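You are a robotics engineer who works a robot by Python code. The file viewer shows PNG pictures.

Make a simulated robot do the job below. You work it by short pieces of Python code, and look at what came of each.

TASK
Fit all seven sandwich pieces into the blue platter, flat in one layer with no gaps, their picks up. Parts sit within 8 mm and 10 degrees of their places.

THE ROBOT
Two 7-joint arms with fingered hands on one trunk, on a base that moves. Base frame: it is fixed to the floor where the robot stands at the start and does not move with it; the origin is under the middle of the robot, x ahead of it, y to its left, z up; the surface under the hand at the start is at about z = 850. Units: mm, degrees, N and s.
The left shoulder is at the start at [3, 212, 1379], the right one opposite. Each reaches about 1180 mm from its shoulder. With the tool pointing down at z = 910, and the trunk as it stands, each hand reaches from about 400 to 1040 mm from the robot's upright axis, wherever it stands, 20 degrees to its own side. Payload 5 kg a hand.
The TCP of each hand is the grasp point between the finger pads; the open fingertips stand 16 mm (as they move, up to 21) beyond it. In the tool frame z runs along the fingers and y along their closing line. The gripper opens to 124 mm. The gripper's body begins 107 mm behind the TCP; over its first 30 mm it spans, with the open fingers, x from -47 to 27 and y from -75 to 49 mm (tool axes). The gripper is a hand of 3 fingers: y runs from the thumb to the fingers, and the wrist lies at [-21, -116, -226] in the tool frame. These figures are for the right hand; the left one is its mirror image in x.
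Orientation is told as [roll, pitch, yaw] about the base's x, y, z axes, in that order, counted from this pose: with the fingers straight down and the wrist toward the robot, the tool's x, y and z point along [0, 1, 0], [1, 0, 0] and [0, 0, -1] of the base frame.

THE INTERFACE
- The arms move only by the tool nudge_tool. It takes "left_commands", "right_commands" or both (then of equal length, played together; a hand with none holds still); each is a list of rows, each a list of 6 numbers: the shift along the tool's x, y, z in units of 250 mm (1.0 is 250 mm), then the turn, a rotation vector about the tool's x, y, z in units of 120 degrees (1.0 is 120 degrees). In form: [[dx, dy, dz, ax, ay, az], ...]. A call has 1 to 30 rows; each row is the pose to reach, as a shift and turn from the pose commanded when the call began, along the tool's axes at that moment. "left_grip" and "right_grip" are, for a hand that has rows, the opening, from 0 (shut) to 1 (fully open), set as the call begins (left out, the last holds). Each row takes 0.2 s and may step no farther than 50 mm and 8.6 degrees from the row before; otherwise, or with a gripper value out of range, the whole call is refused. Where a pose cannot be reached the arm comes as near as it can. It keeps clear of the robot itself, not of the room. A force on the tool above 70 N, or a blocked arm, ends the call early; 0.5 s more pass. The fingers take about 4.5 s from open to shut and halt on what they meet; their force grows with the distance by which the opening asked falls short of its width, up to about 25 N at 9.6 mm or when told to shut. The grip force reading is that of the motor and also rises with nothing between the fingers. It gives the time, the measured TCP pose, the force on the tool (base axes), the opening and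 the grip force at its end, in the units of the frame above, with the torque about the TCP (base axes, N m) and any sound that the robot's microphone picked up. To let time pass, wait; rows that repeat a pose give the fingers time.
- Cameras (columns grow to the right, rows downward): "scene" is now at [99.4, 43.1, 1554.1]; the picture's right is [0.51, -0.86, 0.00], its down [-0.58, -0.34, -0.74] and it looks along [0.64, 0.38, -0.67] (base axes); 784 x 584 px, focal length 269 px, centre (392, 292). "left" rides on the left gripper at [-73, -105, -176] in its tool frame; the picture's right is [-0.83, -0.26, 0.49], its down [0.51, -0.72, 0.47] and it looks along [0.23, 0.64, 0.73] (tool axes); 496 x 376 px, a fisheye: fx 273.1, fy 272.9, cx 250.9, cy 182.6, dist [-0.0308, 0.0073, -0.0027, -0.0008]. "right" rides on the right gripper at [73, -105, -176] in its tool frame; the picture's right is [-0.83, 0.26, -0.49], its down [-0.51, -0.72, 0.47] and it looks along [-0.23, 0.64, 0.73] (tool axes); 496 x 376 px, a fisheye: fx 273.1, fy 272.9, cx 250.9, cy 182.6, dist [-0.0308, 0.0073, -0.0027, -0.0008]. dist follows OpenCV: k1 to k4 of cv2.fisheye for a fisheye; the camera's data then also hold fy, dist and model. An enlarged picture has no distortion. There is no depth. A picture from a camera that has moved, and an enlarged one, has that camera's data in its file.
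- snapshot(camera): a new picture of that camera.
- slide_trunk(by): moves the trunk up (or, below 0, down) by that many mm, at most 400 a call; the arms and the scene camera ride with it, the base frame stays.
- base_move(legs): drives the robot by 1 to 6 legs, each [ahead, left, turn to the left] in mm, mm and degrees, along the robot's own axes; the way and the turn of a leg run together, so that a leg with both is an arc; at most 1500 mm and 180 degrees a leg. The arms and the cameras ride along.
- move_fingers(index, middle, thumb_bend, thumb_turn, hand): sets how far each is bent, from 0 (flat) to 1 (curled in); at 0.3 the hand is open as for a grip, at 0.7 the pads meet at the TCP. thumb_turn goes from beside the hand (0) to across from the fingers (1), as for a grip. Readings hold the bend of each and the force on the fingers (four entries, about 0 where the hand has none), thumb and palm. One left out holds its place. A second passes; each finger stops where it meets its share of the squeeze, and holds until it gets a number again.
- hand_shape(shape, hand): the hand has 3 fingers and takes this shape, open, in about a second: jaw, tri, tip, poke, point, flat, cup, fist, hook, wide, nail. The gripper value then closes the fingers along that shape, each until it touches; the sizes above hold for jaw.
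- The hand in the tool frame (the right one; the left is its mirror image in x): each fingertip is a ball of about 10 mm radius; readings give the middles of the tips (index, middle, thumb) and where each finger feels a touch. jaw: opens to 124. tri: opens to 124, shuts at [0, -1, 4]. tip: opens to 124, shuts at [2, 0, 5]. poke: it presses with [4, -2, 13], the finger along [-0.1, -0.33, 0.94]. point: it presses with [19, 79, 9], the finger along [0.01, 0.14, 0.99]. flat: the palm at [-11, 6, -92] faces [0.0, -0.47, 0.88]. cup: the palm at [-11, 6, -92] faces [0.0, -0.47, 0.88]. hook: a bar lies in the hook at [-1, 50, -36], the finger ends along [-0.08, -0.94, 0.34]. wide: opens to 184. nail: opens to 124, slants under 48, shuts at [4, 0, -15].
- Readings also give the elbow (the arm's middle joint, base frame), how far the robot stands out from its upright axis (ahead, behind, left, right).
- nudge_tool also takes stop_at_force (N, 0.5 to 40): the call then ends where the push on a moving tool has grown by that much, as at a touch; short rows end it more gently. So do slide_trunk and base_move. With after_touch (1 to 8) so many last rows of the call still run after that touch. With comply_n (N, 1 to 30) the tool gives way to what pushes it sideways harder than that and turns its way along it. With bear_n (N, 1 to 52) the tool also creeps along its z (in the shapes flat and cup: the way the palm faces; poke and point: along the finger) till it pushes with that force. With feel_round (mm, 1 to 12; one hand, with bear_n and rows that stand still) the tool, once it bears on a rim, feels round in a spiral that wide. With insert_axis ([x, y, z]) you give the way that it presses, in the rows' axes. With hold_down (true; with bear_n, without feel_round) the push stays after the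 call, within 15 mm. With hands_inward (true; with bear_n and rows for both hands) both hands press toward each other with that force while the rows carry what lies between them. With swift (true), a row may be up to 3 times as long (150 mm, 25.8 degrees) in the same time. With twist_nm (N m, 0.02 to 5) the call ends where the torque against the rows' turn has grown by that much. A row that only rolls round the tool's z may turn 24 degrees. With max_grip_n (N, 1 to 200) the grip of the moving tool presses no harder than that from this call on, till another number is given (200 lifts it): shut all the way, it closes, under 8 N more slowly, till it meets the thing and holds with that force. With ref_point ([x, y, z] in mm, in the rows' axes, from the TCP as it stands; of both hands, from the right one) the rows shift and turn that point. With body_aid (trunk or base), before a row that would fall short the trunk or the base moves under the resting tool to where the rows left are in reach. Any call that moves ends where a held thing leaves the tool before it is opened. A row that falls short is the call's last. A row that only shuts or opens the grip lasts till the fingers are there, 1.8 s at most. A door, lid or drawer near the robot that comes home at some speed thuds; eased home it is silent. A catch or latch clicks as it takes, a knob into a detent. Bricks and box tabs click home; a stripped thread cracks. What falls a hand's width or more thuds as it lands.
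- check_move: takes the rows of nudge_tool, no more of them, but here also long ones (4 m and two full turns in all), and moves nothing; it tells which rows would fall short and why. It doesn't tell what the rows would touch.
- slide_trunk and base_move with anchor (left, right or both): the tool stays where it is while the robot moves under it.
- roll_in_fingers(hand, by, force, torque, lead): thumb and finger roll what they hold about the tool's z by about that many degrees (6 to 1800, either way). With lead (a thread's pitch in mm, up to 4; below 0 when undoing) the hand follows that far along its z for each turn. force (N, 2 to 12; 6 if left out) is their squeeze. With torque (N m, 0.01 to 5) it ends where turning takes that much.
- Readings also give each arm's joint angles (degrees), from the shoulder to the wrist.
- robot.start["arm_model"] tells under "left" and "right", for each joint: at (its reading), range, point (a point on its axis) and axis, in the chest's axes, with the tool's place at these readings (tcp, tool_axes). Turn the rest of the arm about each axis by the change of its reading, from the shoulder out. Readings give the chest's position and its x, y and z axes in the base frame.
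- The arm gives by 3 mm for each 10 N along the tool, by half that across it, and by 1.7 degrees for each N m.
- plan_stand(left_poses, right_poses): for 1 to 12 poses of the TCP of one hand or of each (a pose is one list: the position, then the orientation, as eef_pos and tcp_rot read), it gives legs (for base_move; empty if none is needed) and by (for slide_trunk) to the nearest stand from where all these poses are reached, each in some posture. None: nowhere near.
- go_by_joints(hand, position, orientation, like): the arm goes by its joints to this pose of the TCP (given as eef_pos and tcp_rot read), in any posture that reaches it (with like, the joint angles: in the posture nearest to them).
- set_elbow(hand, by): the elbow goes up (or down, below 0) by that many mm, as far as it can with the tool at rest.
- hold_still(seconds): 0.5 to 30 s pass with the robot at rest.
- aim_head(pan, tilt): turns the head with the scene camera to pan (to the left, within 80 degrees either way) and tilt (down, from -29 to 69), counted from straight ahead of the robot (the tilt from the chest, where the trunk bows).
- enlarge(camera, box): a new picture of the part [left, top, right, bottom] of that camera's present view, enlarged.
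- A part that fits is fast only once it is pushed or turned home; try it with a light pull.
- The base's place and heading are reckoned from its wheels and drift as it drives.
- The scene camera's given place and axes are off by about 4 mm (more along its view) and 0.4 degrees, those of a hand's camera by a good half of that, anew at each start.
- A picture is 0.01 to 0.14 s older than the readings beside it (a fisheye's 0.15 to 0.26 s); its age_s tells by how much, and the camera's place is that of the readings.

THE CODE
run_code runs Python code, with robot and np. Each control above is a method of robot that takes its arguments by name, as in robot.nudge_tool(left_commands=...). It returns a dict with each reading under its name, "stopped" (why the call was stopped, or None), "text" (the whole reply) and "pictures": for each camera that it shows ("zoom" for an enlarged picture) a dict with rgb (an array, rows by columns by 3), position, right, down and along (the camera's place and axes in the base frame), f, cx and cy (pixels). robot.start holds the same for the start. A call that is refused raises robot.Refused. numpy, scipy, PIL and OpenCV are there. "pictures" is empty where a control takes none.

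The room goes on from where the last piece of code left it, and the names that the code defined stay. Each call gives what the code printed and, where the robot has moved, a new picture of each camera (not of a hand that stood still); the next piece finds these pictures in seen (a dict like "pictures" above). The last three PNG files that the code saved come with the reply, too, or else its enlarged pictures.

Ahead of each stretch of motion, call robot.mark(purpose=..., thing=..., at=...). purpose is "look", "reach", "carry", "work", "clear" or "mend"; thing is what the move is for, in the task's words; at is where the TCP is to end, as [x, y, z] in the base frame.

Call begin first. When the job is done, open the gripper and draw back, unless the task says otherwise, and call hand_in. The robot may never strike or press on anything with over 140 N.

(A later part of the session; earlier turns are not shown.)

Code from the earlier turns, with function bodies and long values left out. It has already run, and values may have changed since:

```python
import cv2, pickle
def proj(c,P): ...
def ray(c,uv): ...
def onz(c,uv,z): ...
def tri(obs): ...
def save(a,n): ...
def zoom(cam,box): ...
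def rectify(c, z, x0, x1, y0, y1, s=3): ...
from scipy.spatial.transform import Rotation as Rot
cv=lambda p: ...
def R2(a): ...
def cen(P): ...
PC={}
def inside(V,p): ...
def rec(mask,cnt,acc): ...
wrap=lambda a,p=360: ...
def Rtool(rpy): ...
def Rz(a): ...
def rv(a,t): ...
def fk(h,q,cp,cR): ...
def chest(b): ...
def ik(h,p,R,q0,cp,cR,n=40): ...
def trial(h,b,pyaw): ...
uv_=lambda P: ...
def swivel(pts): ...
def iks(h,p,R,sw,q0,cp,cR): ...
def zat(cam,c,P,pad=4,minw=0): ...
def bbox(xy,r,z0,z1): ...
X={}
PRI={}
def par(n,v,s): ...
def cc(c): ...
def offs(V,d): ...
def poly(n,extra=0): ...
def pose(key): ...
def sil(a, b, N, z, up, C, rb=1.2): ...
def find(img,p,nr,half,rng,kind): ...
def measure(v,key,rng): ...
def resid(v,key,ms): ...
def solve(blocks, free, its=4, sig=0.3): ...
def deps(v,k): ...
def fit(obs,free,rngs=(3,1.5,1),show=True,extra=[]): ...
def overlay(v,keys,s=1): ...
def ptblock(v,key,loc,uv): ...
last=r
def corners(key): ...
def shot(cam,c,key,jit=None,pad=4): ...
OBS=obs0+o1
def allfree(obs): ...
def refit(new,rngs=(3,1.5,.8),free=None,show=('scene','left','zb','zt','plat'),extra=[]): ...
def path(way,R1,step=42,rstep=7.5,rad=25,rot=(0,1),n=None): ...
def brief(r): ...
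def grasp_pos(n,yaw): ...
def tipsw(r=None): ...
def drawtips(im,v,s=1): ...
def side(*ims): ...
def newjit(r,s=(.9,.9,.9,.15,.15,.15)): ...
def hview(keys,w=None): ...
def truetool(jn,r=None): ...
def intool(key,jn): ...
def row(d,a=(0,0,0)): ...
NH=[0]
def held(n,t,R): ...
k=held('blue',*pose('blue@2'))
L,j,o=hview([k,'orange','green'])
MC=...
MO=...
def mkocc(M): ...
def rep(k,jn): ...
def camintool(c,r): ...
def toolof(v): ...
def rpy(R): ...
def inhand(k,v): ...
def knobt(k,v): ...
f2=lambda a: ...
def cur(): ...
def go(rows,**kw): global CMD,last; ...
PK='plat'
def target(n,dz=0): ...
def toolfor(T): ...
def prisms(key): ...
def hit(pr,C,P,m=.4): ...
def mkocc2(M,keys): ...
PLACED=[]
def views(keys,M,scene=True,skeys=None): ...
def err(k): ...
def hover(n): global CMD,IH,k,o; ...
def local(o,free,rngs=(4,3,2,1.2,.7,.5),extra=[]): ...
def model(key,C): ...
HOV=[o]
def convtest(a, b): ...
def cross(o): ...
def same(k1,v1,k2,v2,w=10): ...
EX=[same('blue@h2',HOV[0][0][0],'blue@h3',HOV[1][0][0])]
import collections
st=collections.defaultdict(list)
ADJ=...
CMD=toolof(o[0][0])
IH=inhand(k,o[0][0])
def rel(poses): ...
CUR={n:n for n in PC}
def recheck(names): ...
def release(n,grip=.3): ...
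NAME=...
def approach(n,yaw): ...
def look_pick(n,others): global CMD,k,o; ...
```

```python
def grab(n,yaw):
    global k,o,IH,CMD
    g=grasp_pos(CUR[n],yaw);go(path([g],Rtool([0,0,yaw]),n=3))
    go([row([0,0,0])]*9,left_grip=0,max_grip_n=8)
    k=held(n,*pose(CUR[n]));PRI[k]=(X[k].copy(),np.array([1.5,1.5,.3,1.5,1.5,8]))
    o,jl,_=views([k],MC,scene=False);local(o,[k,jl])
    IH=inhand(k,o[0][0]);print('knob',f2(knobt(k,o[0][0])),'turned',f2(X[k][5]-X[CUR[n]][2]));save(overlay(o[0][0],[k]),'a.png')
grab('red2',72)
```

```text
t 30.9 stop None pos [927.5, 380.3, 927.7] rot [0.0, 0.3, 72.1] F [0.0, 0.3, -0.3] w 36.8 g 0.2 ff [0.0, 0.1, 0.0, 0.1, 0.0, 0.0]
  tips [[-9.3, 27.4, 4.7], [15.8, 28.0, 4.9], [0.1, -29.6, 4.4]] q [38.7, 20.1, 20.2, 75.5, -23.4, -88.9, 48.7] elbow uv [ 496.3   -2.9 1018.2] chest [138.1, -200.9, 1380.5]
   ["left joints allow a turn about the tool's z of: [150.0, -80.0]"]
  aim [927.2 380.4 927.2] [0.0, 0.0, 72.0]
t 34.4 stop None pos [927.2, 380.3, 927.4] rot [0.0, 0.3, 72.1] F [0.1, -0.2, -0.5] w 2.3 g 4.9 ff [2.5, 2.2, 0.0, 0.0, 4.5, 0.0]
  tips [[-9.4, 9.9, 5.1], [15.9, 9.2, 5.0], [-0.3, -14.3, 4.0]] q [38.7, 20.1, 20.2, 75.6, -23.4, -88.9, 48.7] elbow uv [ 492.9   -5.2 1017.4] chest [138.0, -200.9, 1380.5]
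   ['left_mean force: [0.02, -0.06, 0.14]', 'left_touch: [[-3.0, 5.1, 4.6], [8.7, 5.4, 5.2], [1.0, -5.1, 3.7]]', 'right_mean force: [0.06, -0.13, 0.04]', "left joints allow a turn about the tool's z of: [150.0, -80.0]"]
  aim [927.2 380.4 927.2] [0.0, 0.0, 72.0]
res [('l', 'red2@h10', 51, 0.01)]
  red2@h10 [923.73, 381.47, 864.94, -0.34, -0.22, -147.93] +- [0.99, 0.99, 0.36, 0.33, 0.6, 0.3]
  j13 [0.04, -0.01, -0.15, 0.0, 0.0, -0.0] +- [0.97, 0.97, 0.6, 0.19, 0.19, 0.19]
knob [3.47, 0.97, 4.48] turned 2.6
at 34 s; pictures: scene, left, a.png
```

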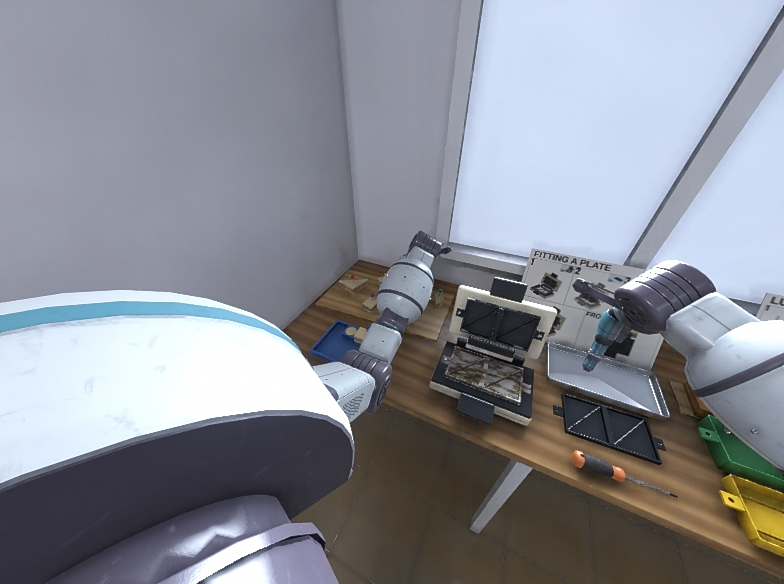

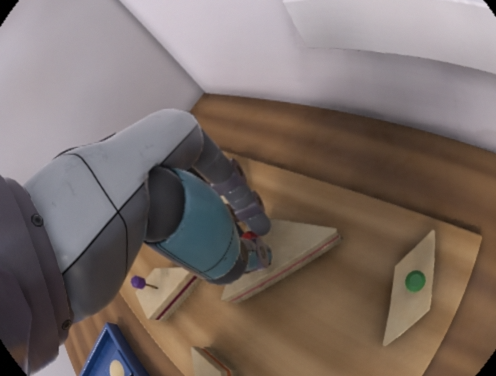

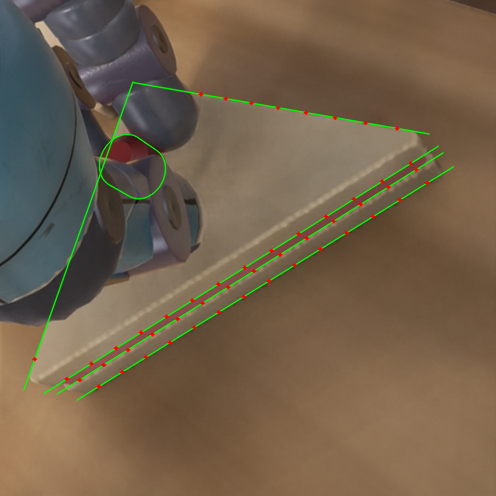

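```python
def clearance(n,rows):
    V=poly(n)[0].astype(np.float32);A=np.vstack([np.zeros(6),rows]);best=(1e9,)
    oth=PLACED+[CUR[m] for m in PC if m!=n and m+'@in' not in PLACED]
    for s in np.arange(0,len(rows),.2):
        e=A[int(s)]*(1-s%1)+A[int(s)+1]*(s%1);p=CMD[0]+CMD[1]@e[:3]*250;R=CMD[1]@Rot.from_rotvec(e[3:]*120,degrees=True).as_matrix()
        t=p+R@IH[0];Ro=R@IH[1]
        for m in oth:
            tm,Rm=pose(m);q=Ro.T@(tm+[0,0,66]-t);h=max(0,-cv2.pointPolygonTest(V,(float(q[0]),float(q[1])),True)-7)
            best=min(best,(round(float(np.hypot(h,max(0,-q[2]))),1),m,round(float(s),1)))
    return best
def carry(n,dz=34):
    p,R=toolfor(target(n,dz));p0=CMD[0]
    rows=path([p0+[0,0,88],np.r_[p[:2],p0[2]+85],p],R,rad=28,rot=(.08,.86),n=16,rstep=8.3)
    c=robot.check_move(left_commands=rows)['text'];cl=clearance(n,rows);print(len(rows),cl,rpy(R));assert c.startswith('every row') and cl[0]>7,c
    robot.mark(purpose='carry',thing=NAME[n],at=(p-[0,0,dz]).tolist());go(rows)
def hover(n,glob=False):
    global CMD,IH,k,o
    k=held(n,CMD[0]+CMD[1]@IH[0],CMD[1]@IH[1])
    o,jl,js=views([k,PK]+PLACED,MC)
    for v,_ in o:v['last']=last
    local(o,[k,jl,js]+PLACED,(4,2.5,1.2,.7));m=len(o)//2
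    ex=[(o[i][0],kk) for i in(0,m) for kk in[PK]+PLACED]+[(o[i][0],k) for i in(1,m+1)]
    import io,contextlib
    with contextlib.redirect_stdout(io.StringIO()):local(o+ex,[k,jl,js]+PLACED,(.6,.5))
    if glob:err(k);refit(o+ex,(.5,),show=('td','pd','zt','zb','left'),extra=EX)
    for kk in PLACED+[k]:err(kk)
    print('knob',f2(knobt(k,o[0][0])),'tool',toolof(o[0][0])[0],f2(rpy(toolof(o[0][0])[1])))
    CMD=toolof(o[0][0]);IH=inhand(k,o[0][0])
    save(np.vstack([side(overlay(o[0][0],[k]),overlay(o[m][0],[k])),side(overlay(o[1][0],[PK]),overlay(o[m+1][0],[PK]))]),'a.png')
carry('red2');hover('red2',True)
```

```text
23 (14.8, 'blue@in', 19.4) [  0.3   0.1 -33. ]
t 39.4 stop None pos [610.6, 295.3, 952.9] rot [0.0, 0.3, -33.2] F [-0.4, 0.0, -1.1] w 3.5 g 5.4 ff [2.5, 3.9, 0.0, 0.0, 5.1, 0.0]
  tips [[-9.4, 9.9, 5.1], [15.7, 7.4, 3.3], [-1.0, -14.3, 3.7]] q [-7.9, 29.4, 42.5, 117.7, 62.4, -92.5, -37.8] elbow uv [217.4 213.1 981.2] chest [137.8, -201.3, 1381.1]
   ['left_touch: [[-2.3, 4.8, 4.2], [8.6, 5.0, 4.4], [1.3, -5.0, 4.1]]', "left joints allow a turn about the tool's z of: [170.0, -300.0]"]
  aim [609.9 294.5 954.5] [0.31, 0.13, -32.99]
res [('l', 'red2@h11', 50, 0.01), ('l', 'plat', 51, 0.07), ('l', 'blue@in', 3, 0.31), ('s', 'red2@h11', 56, 0.05), ('s', 'plat', 82, 0.05), ('s', 'blue@in', 20, 0.03)]
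  red2@h11 [612.39, 298.19, 891.93, 0.83, 0.59, 108.53] +- [0.13, 0.14, 0.23, 0.15, 0.12, 0.07]
  j14 [-0.53, 0.65, 1.88, -0.09, -0.6, -0.03] +- [0.18, 0.18, 0.37, 0.12, 0.11, 0.06]
  j15 [0.17, 0.88, -0.89, -0.04, -0.02, -0.02] +- [0.18, 0.19, 0.38, 0.05, 0.05, 0.03]
  blue@in [661.35, 329.85, -73.13] +- [0.12, 0.09, 0.14]
red2 offset from slot (platter axes) [-1.24, 0.14, 33.94] turn [-0.3, 0.97, 1.49]
res [('l', 'red2@h11', 49, 0.03), ('l', 'plat', 49, 0.07), ('l', 'blue@in', 3, 0.2), ('s', 'red2@h11', 56, 0.05), ('s', 'plat', 79, 0.06), ('s', 'blue@in', 20, 0.03), ('l', 'plat', 13, 0.08), ('l', 'blue@in', 1, 0.2), ('s', 'plat', 27, 0.03), ('s', 'blue@in', 19, 0.02), ('l', 'red2@h11', 50, 0.05), ('s', 'red2@h11', 58, 0.05)]
  td [192.21 144.42   7.85  21.13   6.87 -47.9   -0.14  23.28  25.03  18.95] +- [0.24 0.19 0.05 0.13 0.35 0.1  0.09 0.13 0.15 0.03]
  pd [47.87  1.01 28.44 10.9  17.23  0.79] +- [0.08 0.04 0.08 0.07 0.05 0.04]
  zt [851.77] +- [1.17]
  zb [864.9] +- [1.17]
  left [-2.5   0.61 -3.31  0.08  0.08  0.26] +- [0.74 0.75 1.   0.04 0.04 0.05]
  red2@h11 [612.26 298.04 891.91   0.89   0.63 108.51] +- [0.54 0.55 1.17 0.15 0.12 0.09]
  plat [601.23 360.36 -73.  ] +- [0.54 0.54 0.07]
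  blue@in [660.89 329.32 -73.09] +- [0.58 0.57 0.17]
  j14 [-0.08  0.33  1.51  0.04 -0.32 -0.06] +- [0.43 0.43 0.4  0.1  0.11 0.07]
  j15 [ 0.12  0.67 -0.62 -0.02 -0.   -0.  ] +- [0.18 0.22 0.35 0.04 0.04 0.03]
blue offset from slot (platter axes) [-0.85, 0.01, 0.0] turn [0.0, 0.0, -0.1]
red2 offset from slot (platter axes) [-1.16, 0.21, 33.27] turn [-0.33, 1.04, 1.51]
knob [3.26, 0.86, 5.01] tool [610.4 294.8 954.9] [0.27, 0.24, -33.12]
at 39 s; pictures: scene, left, a.png
```

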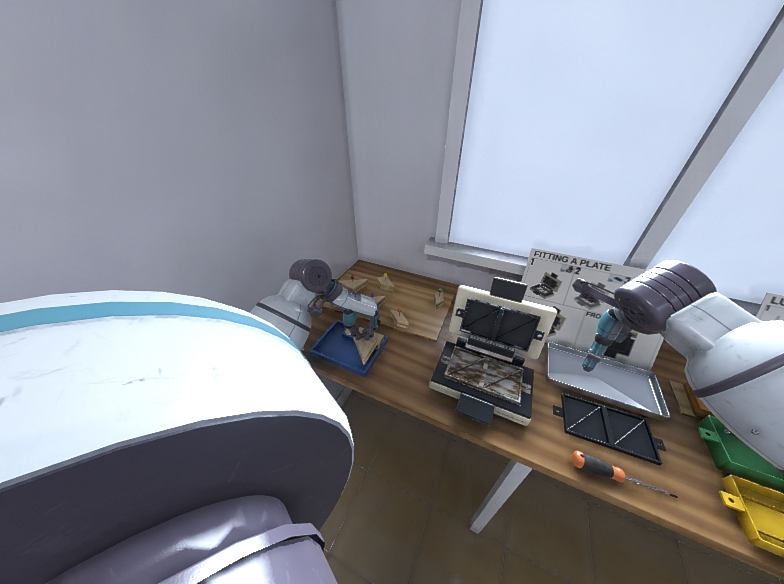

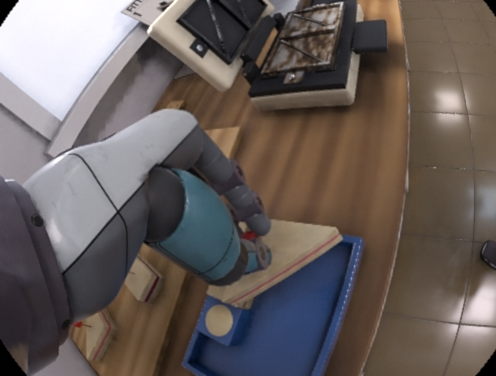

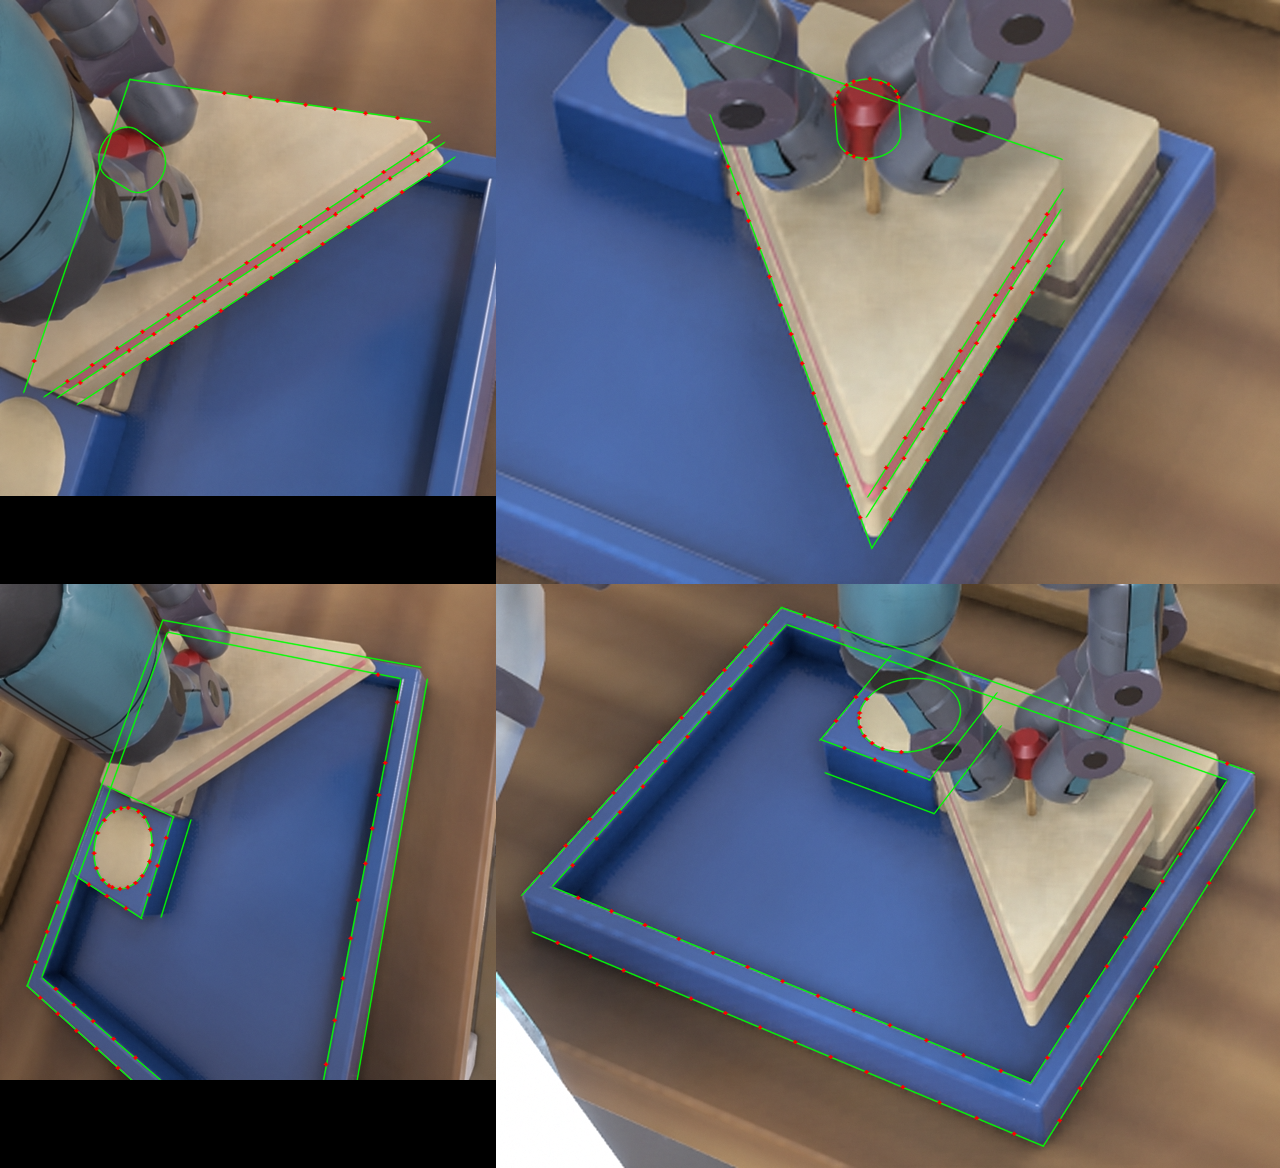

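```python
ADJ['red2']=(.2,.4)
def lower(n,zs=(32.5,31,27,22.2,17.4,12.6,7.8,4,1.5,.1),F=3.5):
    go(rel([toolfor(target(n,z)) for z in zs]),stop_at_force=F);hover(n)
lower('red2')
```

```text
t 41.8 stop None pos [610.9, 295.4, 921.2] rot [-0.2, -1.1, -34.4] F [-0.4, -0.2, -1.0] w 3.6 g 5.8 ff [2.5, 4.0, 0.0, 0.1, 5.2, 0.0]
  tips [[-9.4, 9.9, 5.1], [15.7, 7.4, 3.3], [-1.0, -14.3, 3.7]] q [-8.8, 27.6, 41.7, 115.1, 62.7, -89.5, -42.2] elbow uv [208.2 204.7 974.1] chest [137.7, -201.3, 1381.1]
   ['left_touch: [[-2.5, 5.2, 4.3], [9.3, 5.8, 4.2], [0.9, -4.7, 4.6]]', "left joints allow a turn about the tool's z of: [170.0, -300.0]"]
  aim [610.1 294.8 921.7] [-0.13, -0.78, -34.63]
res [('l', 'red2@h12', 50, 0.01), ('l', 'plat', 52, 0.04), ('l', 'blue@in', 6, 0.1), ('s', 'red2@h12', 37, 0.04), ('s', 'plat', 68, 0.04), ('s', 'blue@in', 37, 0.03)]
  red2@h12 [613.15, 296.16, 860.07, -0.16, -0.12, 107.18] +- [0.13, 0.12, 0.16, 0.17, 0.12, 0.08]
  j16 [0.59, -0.48, 1.63, -0.29, -0.09, 0.03] +- [0.14, 0.12, 0.24, 0.09, 0.14, 0.06]
  j17 [0.2, 0.73, -0.91, 0.01, -0.01, -0.02] +- [0.16, 0.19, 0.33, 0.05, 0.05, 0.03]
  blue@in [660.74, 329.25, -73.13] +- [0.1, 0.07, 0.14]
blue offset from slot (platter axes) [-0.83, -0.08, 0.0] turn [0.0, 0.0, -0.09]
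red2 offset from slot (platter axes) [0.88, 0.16, 1.61] turn [0.01, -0.16, 0.18]
knob [3.22, 0.59, 4.42] tool [610.7 294.  922.7] [-0.36, -0.99, -34.38]
at 42 s; pictures: scene, left, a.png
```

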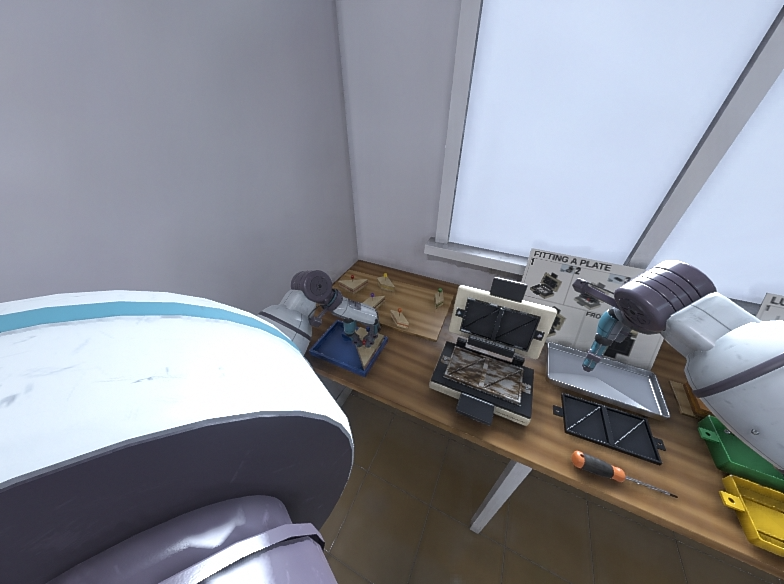

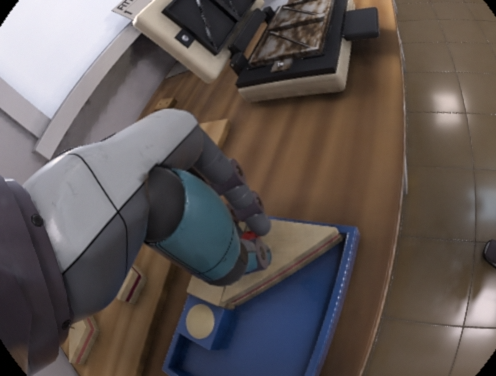

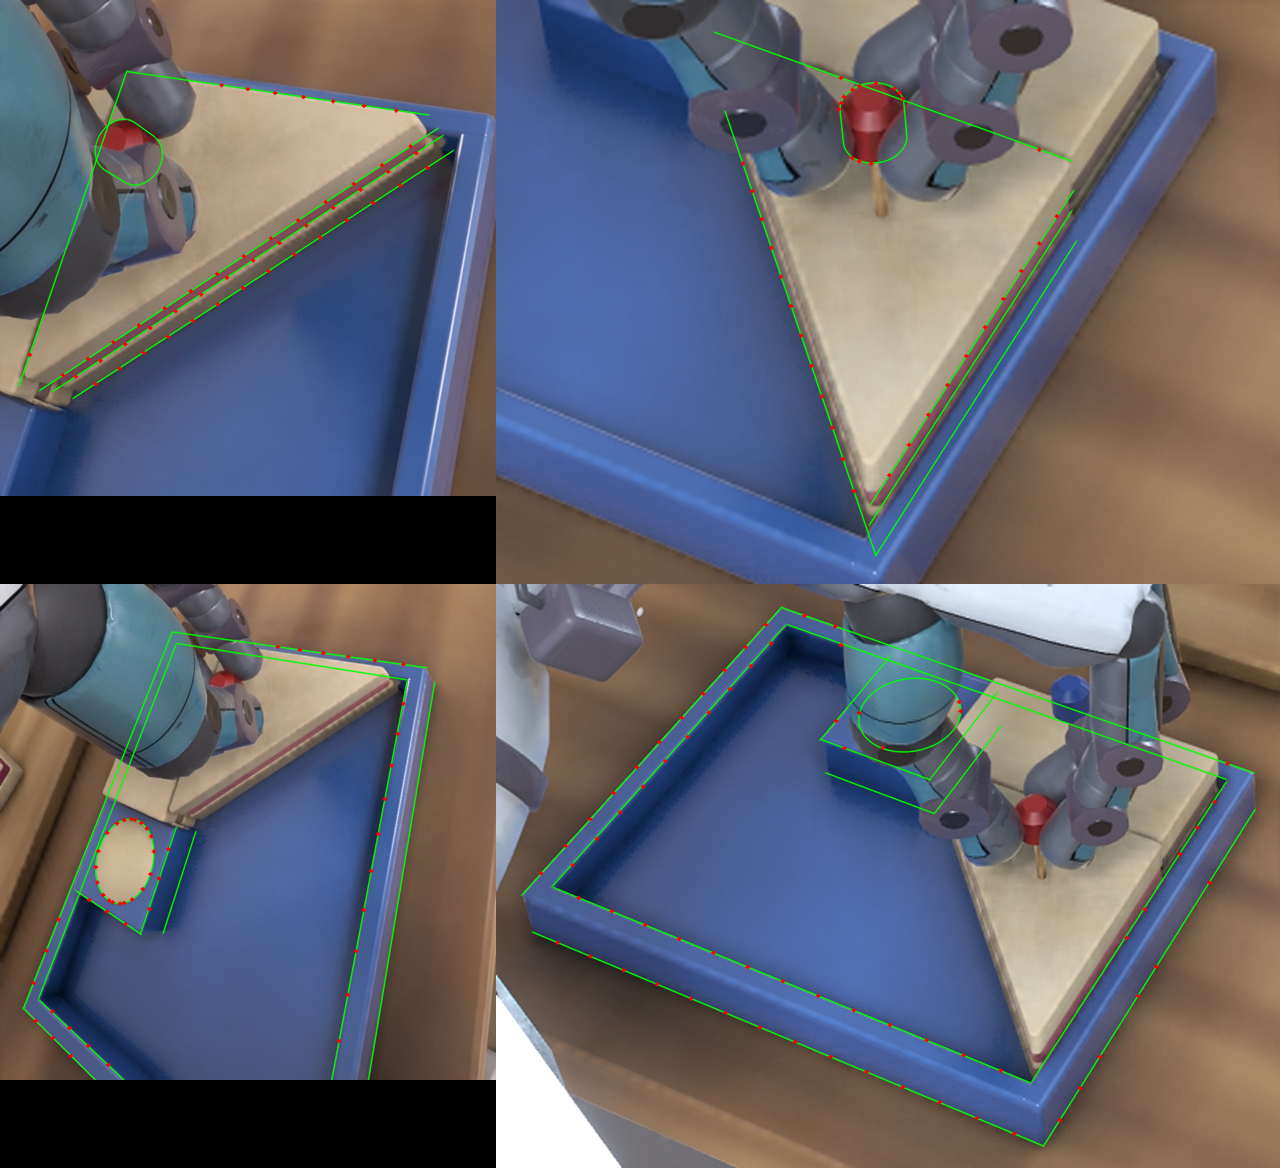

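```python
def release(n,grip=.2,dn=0):
    t,R=pose(k);kk=n+'@in';par(kk,[*t[:2],X[k][5]],[2,2,3]);PLACED.append(kk)
    p=CMD[0]+[0,0,30];robot.mark(purpose='clear',thing=NAME[n],at=p.tolist())
    go(rel([(CMD[0]+[0,0,z],CMD[1]) for z in(-dn,-dn,-dn,-dn,5,17,30)]),left_grip=grip)
release('red2',dn=.9);approach('purple',32)
MO=np.array([(0,172),(25,177),(70,145),(160,105),(197,110),(207,128),(240,158),(262,192),(270,217),(260,226),(246,227),(238,234),(243,247),(271,249),(280,264),(276,285),(240,296),(214,300),(185,282),(147,248),(127,292),(87,322),(77,376),(0,376)],np.float32)
look_pick('purple',['orange'])
```

```text
t 44.7 stop None pos [610.1, 295.9, 951.2] rot [-0.2, -1.0, -34.4] F [0.3, 0.6, -0.1] w 25.5 g 0.1 ff [0.1, 0.0, 0.0, 0.0, 0.0, 0.0]
  tips [[-8.9, 21.6, 5.2], [15.8, 22.6, 5.1], [-0.1, -23.2, 4.5]] q [-8.2, 29.1, 42.7, 116.8, 63.8, -92.0, -39.8] elbow uv [217.3 211.9 981.2] chest [137.1, -199.9, 1382.2]
   ["left joints allow a turn about the tool's z of: [170.0, -300.0]"]
  aim [610.7 294.  952.7] [-0.36, -0.99, -34.38]
t 47.8 stop None pos [795.1, 440.5, 952.3] rot [0.2, -0.1, 31.6] F [0.1, 0.7, 0.1] w 25.5 g 0.0 ff [0.0, 0.0, 0.0, 0.0, 0.0, 0.0]
  tips [[-8.9, 21.6, 5.2], [15.8, 22.6, 5.1], [-0.1, -23.2, 4.5]] q [15.8, 30.3, 32.4, 96.8, 15.4, -83.5, 10.4] elbow uv [372.6 141.9 985.3] chest [137.6, -199.9, 1381.9]
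   ["left joints allow a turn about the tool's z of: [200.0, -190.0]"]
  aim [794.9 439.2 952.2] [0.0, 0.0, 32.0]
res [('l', 'purple@b13', 51, 0.01), ('l', 'orange', 41, 0.03)]
  purple@b13 [792.84, 441.76, 6.32] +- [0.19, 0.15, 0.11]
  j18 [0.84, 0.72, 0.89, -0.09, -0.15, -0.02] +- [0.21, 0.07, 0.26, 0.08, 0.06, 0.08]
moved [-0.21, -0.41, 0.07]
aim was [794.9 439.2 952.2]
knob [3.92, -0.61, 29.16] tool [795.4 438.8 952.1] [-0.09, -0.02, 31.63]
at 48 s; pictures: scene, left, a.png
```

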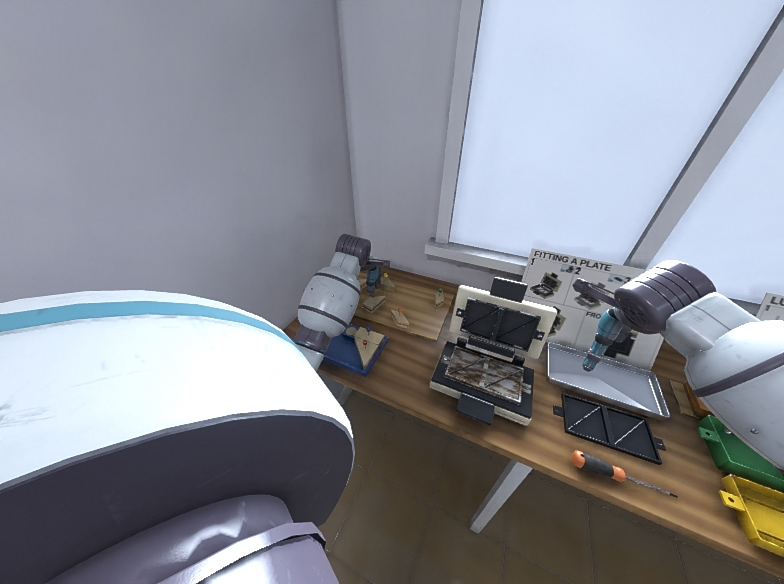

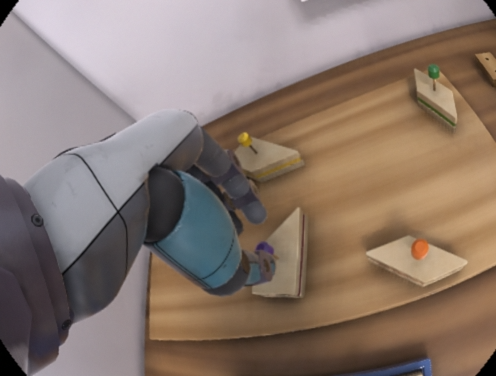

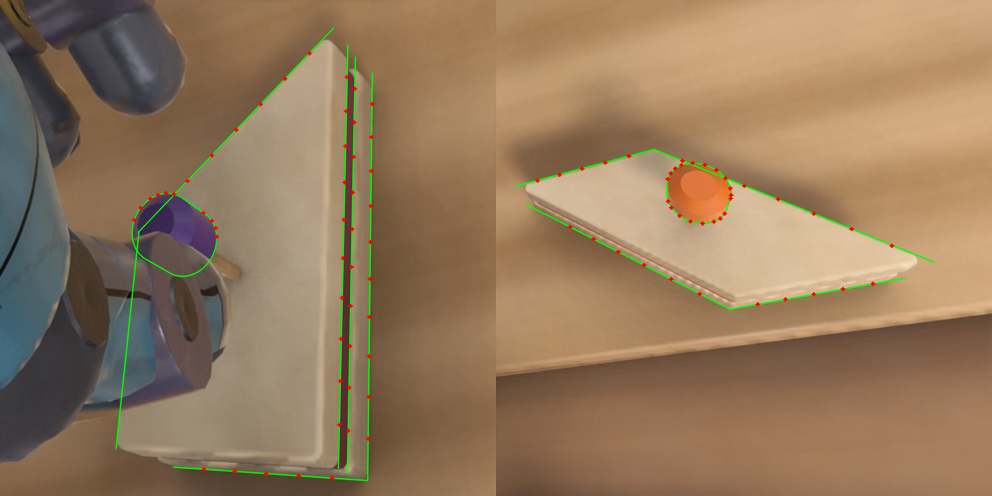

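```python
def placedcheck():
    S=robot.snapshot(camera='scene')['pictures']['scene'];js=newjit(last,(.8,.8,.8,.05,.05,.05))
    v=shot('scene',S,np.vstack([corners(q) for q in[PK]+PLACED]),js,2);v['occ']=mkocc2(None,PLACED+[PK])
    local([(v,q) for q in[PK]+PLACED],[js[0]]+PLACED,(2,1.2,.7,.5))
    for q in PLACED:err(q)
    save(side(v['rgb'],overlay(v,[PK]+PLACED)),'b.png');return v
placedcheck()
def grab(n,yaw):
    global k,o,IH,CMD
    g=grasp_pos(CUR[n],yaw);go(path([g],Rtool([0,0,yaw]),n=3))
    go([row([0,0,0])]*3,left_grip=0,max_grip_n=8)
    k=held(n,*pose(CUR[n]));PRI[k]=(X[k].copy(),np.array([1.5,1.5,.3,1.5,1.5,8]))
    o,jl,_=views([k],MC,scene=False);local(o,[k,jl])
    IH=inhand(k,o[0][0]);print('knob',f2(knobt(k,o[0][0])),'turned',f2(X[k][5]-X[CUR[n]][2]));save(overlay(o[0][0],[k]),'a.png')
grab('purple',32)
```

```text
res [('s', 'plat', 62, 0.02), ('s', 'blue@in', 41, 0.02), ('s', 'red2@in', 52, 0.03)]
  j19 [0.34, 0.94, -0.79, -0.01, -0.07, -0.03] +- [0.12, 0.18, 0.22, 0.04, 0.04, 0.03]
  blue@in [660.9, 329.44, -73.07] +- [0.07, 0.06, 0.11]
  red2@in [613.44, 296.88, 106.47] +- [0.06, 0.07, 0.07]
blue offset from slot (platter axes) [-0.96, 0.04, 0.0] turn [0.0, 0.0, -0.07]
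red2 offset from slot (platter axes) [0.24, 0.7, 0.0] turn [0.0, 0.0, -0.53]
t 48.8 stop None pos [793.5, 440.1, 927.1] rot [0.2, -0.1, 32.0] F [0.5, -0.7, -0.4] w 25.5 g 0.0 ff [0.0, 0.1, 0.0, 0.0, 0.0, 0.0]
  tips [[-8.9, 21.6, 5.2], [15.8, 22.6, 5.1], [-0.1, -23.2, 4.5]] q [14.8, 29.1, 32.3, 95.6, 14.5, -81.0, 10.6] elbow uv [367.2 135.6 976.5] chest [137.5, -199.9, 1381.9]
   ["left joints allow a turn about the tool's z of: [190.0, -190.0]"]
  aim [794.7 438.8 927.2] [0.0, 0.0, 32.0]
t 50.8 stop None pos [793.5, 440.0, 927.2] rot [0.2, -0.1, 32.0] F [0.1, -0.1, 0.0] w 4.2 g 5.9 ff [2.7, 2.8, 0.0, 0.0, 4.7, 0.0]
  tips [[-9.0, 12.2, 4.1], [16.1, 11.7, 4.7], [0.2, -11.5, 4.6]] q [14.8, 29.1, 32.3, 95.6, 14.5, -81.0, 10.6] elbow uv [367.2 135.6 976.5] chest [137.5, -199.9, 1381.9]
   ['left_mean force: [-0.13, -0.11, 0.18]', 'left_touch: [[-2.0, 7.1, 4.1], [8.4, 7.2, 5.1], [1.9, -2.7, 4.5]]', 'right_mean force: [0.12, 0.19, -0.23]', "left joints allow a turn about the tool's z of: [190.0, -190.0]"]
  aim [794.7 438.8 927.2] [0.0, 0.0, 32.0]
res [('l', 'purple@h14', 38, 0.01)]
  purple@h14 [794.32, 441.87, 864.82, -0.53, 0.02, 7.12] +- [0.98, 0.98, 0.36, 0.37, 1.05, 0.48]
  j20 [-0.53, -0.04, 0.77, 0.0, 0.02, 0.0] +- [0.97, 0.97, 0.51, 0.19, 0.19, 0.19]
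knob [3.55, 2.4, 3.55] turned 0.8
at 51 s; pictures: scene, left, b.png, a.png
```

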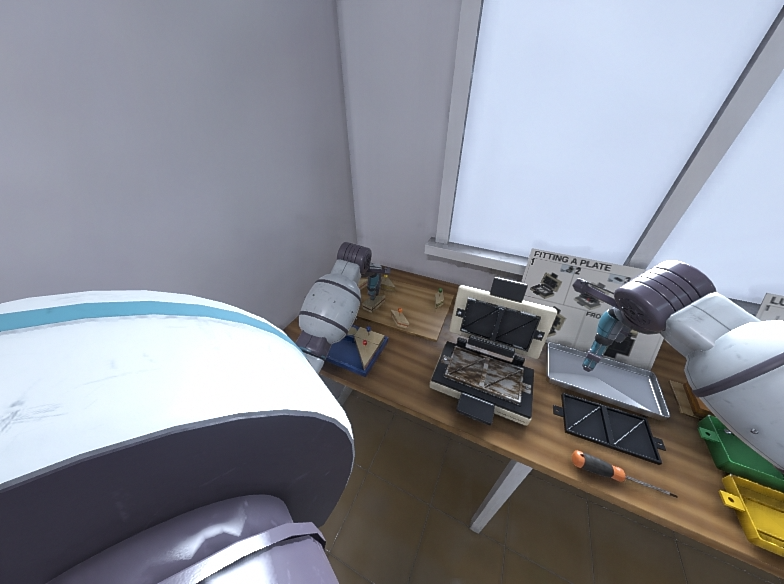

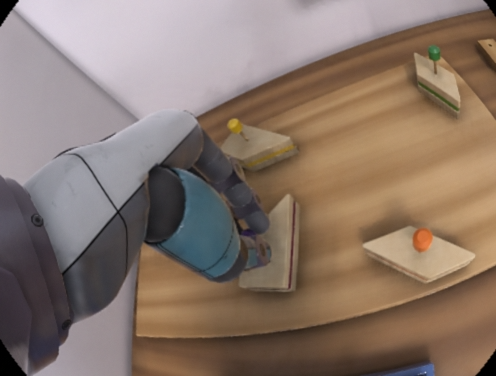

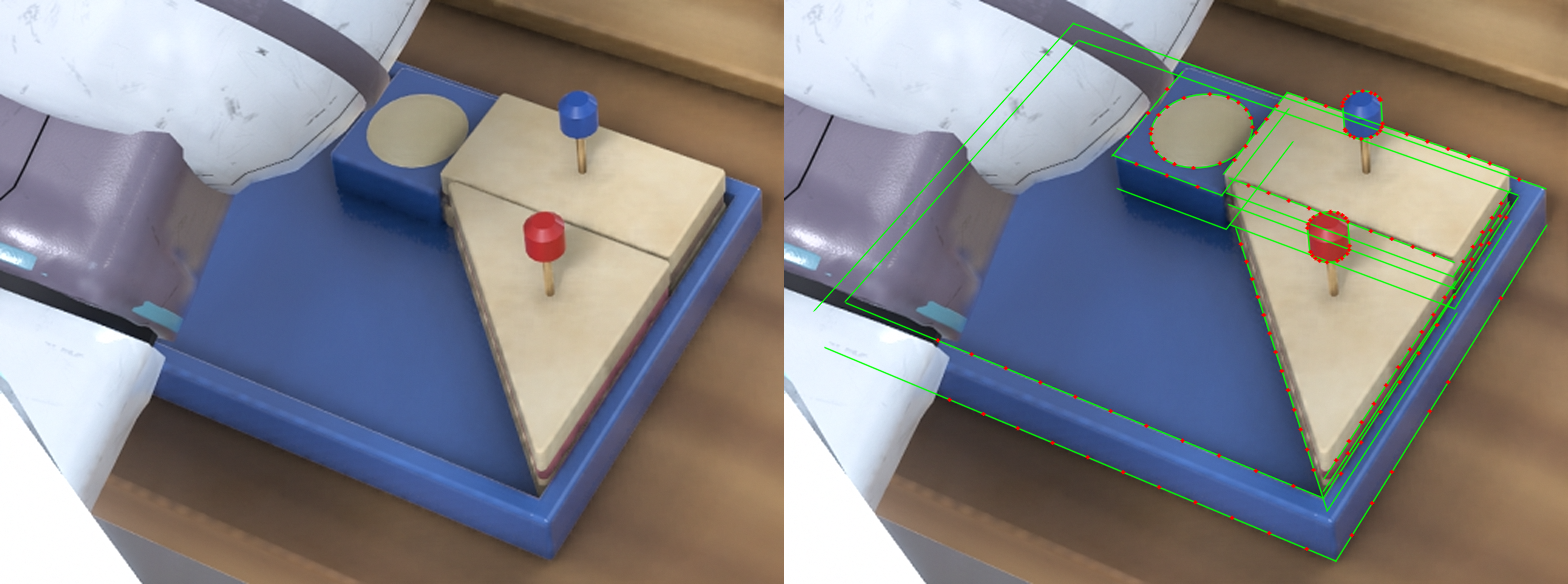

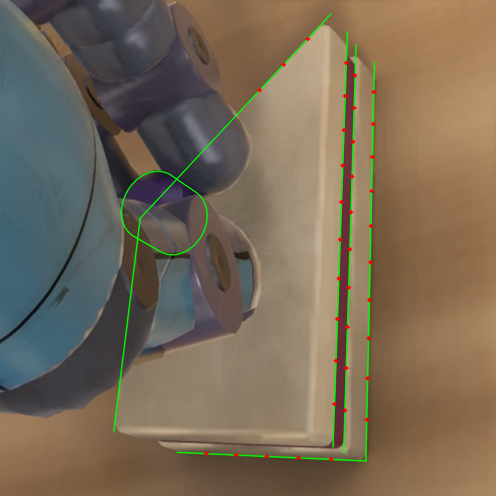

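```python
def lockplaced(s=(.15,.15,.25)):
    for q in PLACED:PRI[q]=(X[q].copy(),np.array(s))
lockplaced();ADJ['purple']=(.6,0)
carry('purple');hover('purple')
```

```text
17 (16.2, 'red2@in', 14.4) [  0.6  -0.3 -48.1]
t 54.6 stop None pos [558.6, 308.3, 952.1] rot [0.8, 0.1, -47.9] F [0.0, 0.3, -0.6] w 3.8 g 7.7 ff [3.6, 4.3, 0.0, 0.0, 6.6, 0.0]
  tips [[-9.2, 11.3, 4.6], [16.1, 11.7, 4.7], [0.3, -10.7, 2.5]] q [-16.5, 33.1, 45.7, 116.8, 74.8, -92.8, -51.3] elbow uv [ 182.7  261.  1011.9] chest [137.0, -199.9, 1382.1]
   ['left_touch: [[-2.7, 6.6, 5.0], [9.3, 6.3, 6.1], [1.6, -3.8, 3.7]]', "left joints allow a turn about the tool's z of: [160.0, -330.0]"]
  aim [559.7 308.8 954.1] [0.64, -0.26, -48.09]
res [('l', 'purple@h15', 38, 0.08), ('l', 'plat', 54, 0.1), ('l', 'blue@in', 1, 0.06), ('l', 'red2@in', 0, None), ('s', 'purple@h15', 51, 0.05), ('s', 'plat', 75, 0.05), ('s', 'blue@in', 34, 0.03), ('s', 'red2@in', 42, 0.02)]
  purple@h15 [562.31, 310.72, 889.65, 2.08, 1.46, -72.83] +- [0.14, 0.15, 0.27, 0.23, 0.17, 0.13]
  j21 [-0.95, -0.46, -0.24, 0.52, -1.5, -0.08] +- [0.17, 0.23, 0.27, 0.11, 0.09, 0.06]
  j22 [0.26, 1.02, -0.82, -0.07, -0.01, 0.0] +- [0.15, 0.17, 0.3, 0.05, 0.05, 0.04]
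  blue@in [660.84, 329.46, -73.11] +- [0.09, 0.08, 0.17]
  red2@in [613.5, 296.91, 106.45] +- [0.08, 0.08, 0.1]
blue offset from slot (platter axes) [-1.01, -0.02, 0.0] turn [0.0, 0.0, -0.11]
red2 offset from slot (platter axes) [0.21, 0.75, 0.0] turn [0.0, 0.0, -0.55]
purple offset from slot (platter axes) [-1.68, -1.21, 31.15] turn [-0.65, 2.43, 0.18]
knob [4.69, 2.88, 4.78] tool [558.1 307.4 952.3] [2.17, -0.38, -47.94]
at 55 s; pictures: scene, left, a.png
```

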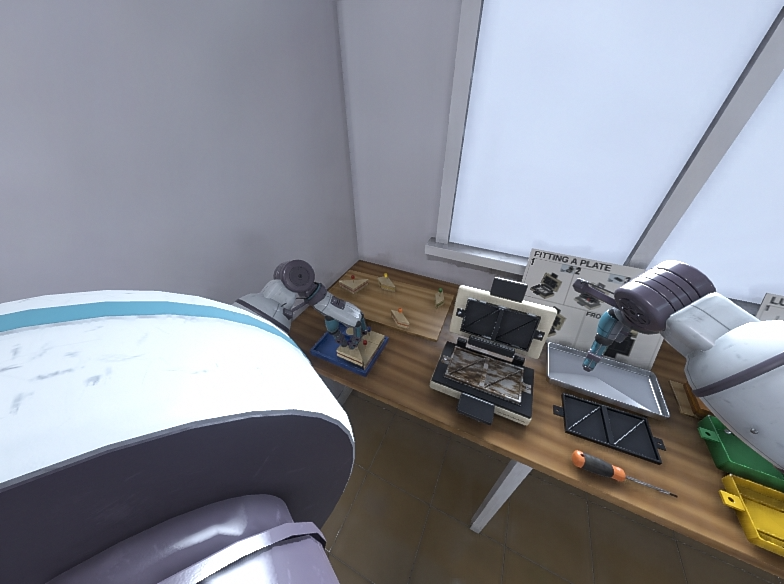

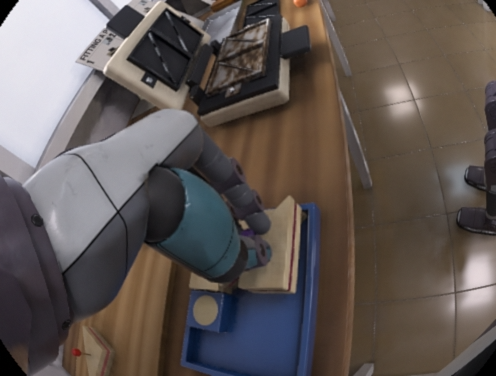

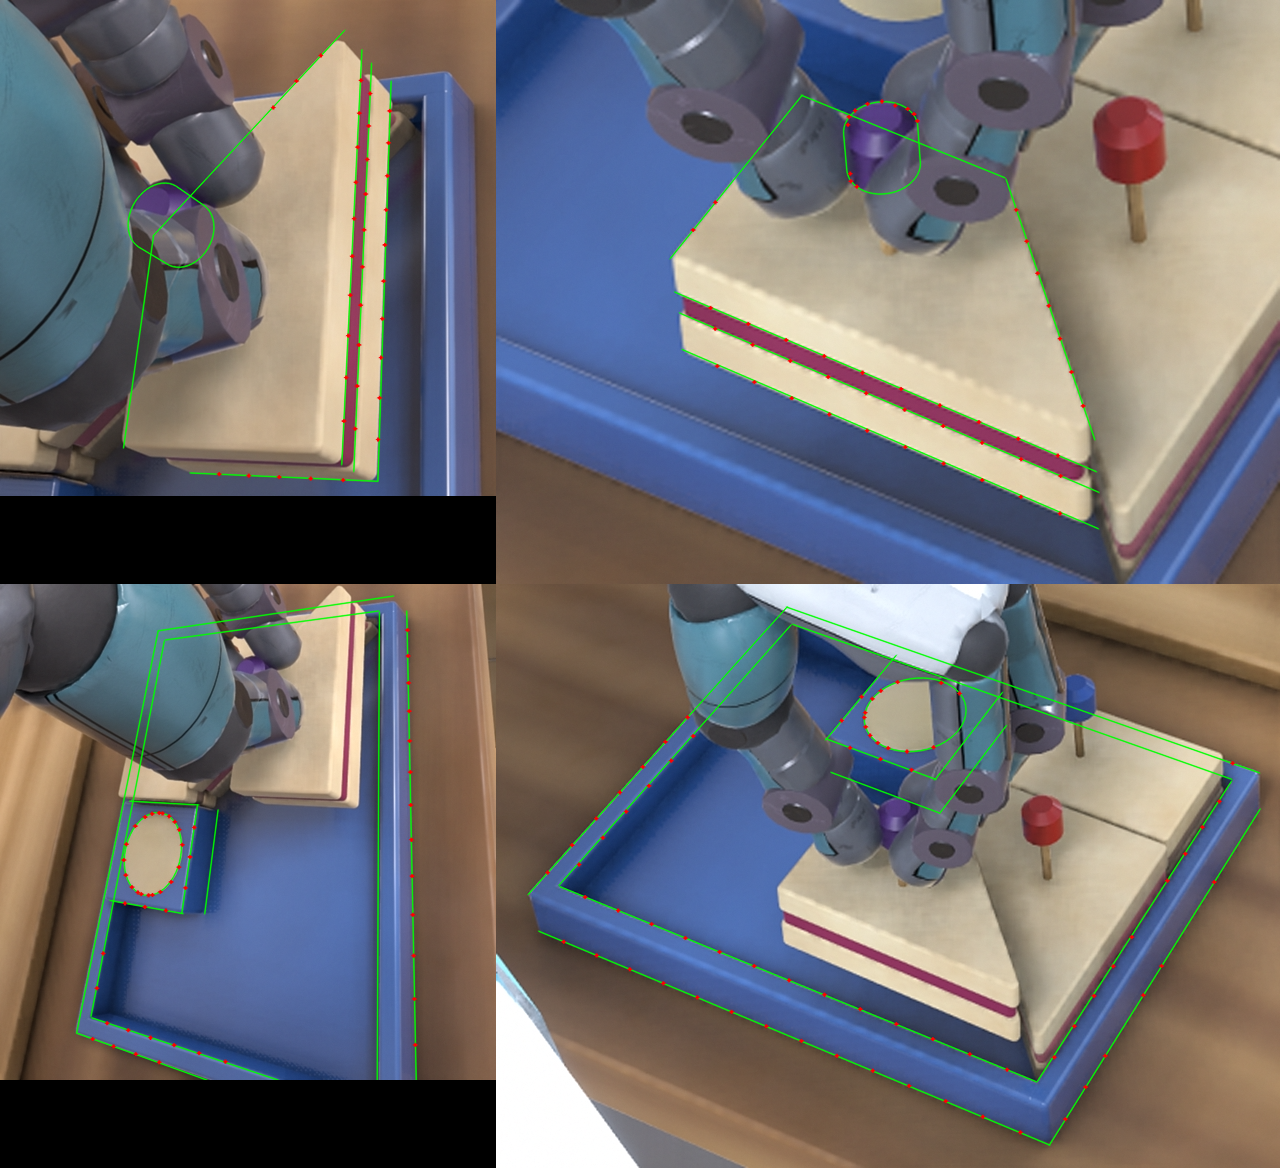

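```python
def local(o,free,rngs=(4,3,2,1.2,.7,.5),extra=[]):
    for rg in rngs:
        bl=list(extra)
        for v,k in o:
            v.setdefault('ms',{})[k]=measure(v,k,rg);bl.append((lambda v=v,k=k:resid(v,k,v['ms'][k]),deps(v,k)))
        m,n,sd=solve(bl,free,5,max(.2,rg/5))
    print('res',[(v['cam'][0],k,len(v['ms'][k]),round(float(np.median(np.abs(resid(v,k,v['ms'][k])))),2) if v['ms'][k] else None) for v,k in o])
    for k in free:print(' ',k,f2(X[k]),'+-',f2(sd[k]))
def edgerep(v,kk):
    st=collections.defaultdict(list)
    for m,r in zip(v['ms'][kk],resid(v,kk,v['ms'][kk])):st[m[0] if m[0][0]!='knob' else 'knob'].append(r)
    print(v['cam'],kk,[(a,len(r),f2(np.median(r))) for a,r in st.items()])
for q in(k,'j21','j22'):X[q]=PRI[q][0].copy()
local(o,[k,'j21','j22']);err(k);print('knob',f2(knobt(k,o[0][0])),'tool',toolof(o[0][0])[0],f2(rpy(toolof(o[0][0])[1])))
edgerep(*o[1]);edgerep(*o[0])
save(side(overlay(o[1][0],[PK],2),overlay(o[0][0],[k],2)),'a.png')
```

```text
res [('l', 'purple@h15', 33, 0.07), ('l', 'plat', 61, 0.09), ('l', 'blue@in', 1, 0.23), ('l', 'red2@in', 0, None), ('s', 'purple@h15', 46, 0.1), ('s', 'plat', 74, 0.06), ('s', 'blue@in', 32, 0.02), ('s', 'red2@in', 42, 0.03)]
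  purple@h15 [565.73, 311.39, 883.34, -1.84, 1.33, -74.97] +- [0.36, 0.26, 0.7, 0.54, 0.2, 0.29]
  j21 [-0.16, -0.15, 1.82, 0.24, -0.6, -0.15] +- [0.17, 0.21, 0.31, 0.1, 0.1, 0.06]
  j22 [0.27, 1.0, -0.82, -0.06, -0.0, 0.01] +- [0.13, 0.14, 0.24, 0.03, 0.04, 0.03]
purple offset from slot (platter axes) [-1.39, 2.27, 24.7] turn [-1.79, -1.4, -1.97]
knob [9.42, 1.48, 13.42] tool [558.9 307.9 954.5] [1.25, -0.03, -48.03]
left plat [(('ob', 0), 13, -0.06), (('it', 0), 6, -0.15), (('cc', 0), 3, 0.08), (('ot', 2), 3, -0.24), (('ic', 2), 2, 0.24), (('ot', 3), 4, 0.02), (('ic', 3), 7, -0.07), (('ct', 3), 3, -0.02), ('knob', 20, 0.05)]
left purple@h15 [(('bot', 0), 10, 0.04), (('sh', 0), 10, 0.04), (('sl', 0), 10, 0.1), (('bot', 3), 3, 0.27)]
at 55 s; pictures: a.png
```

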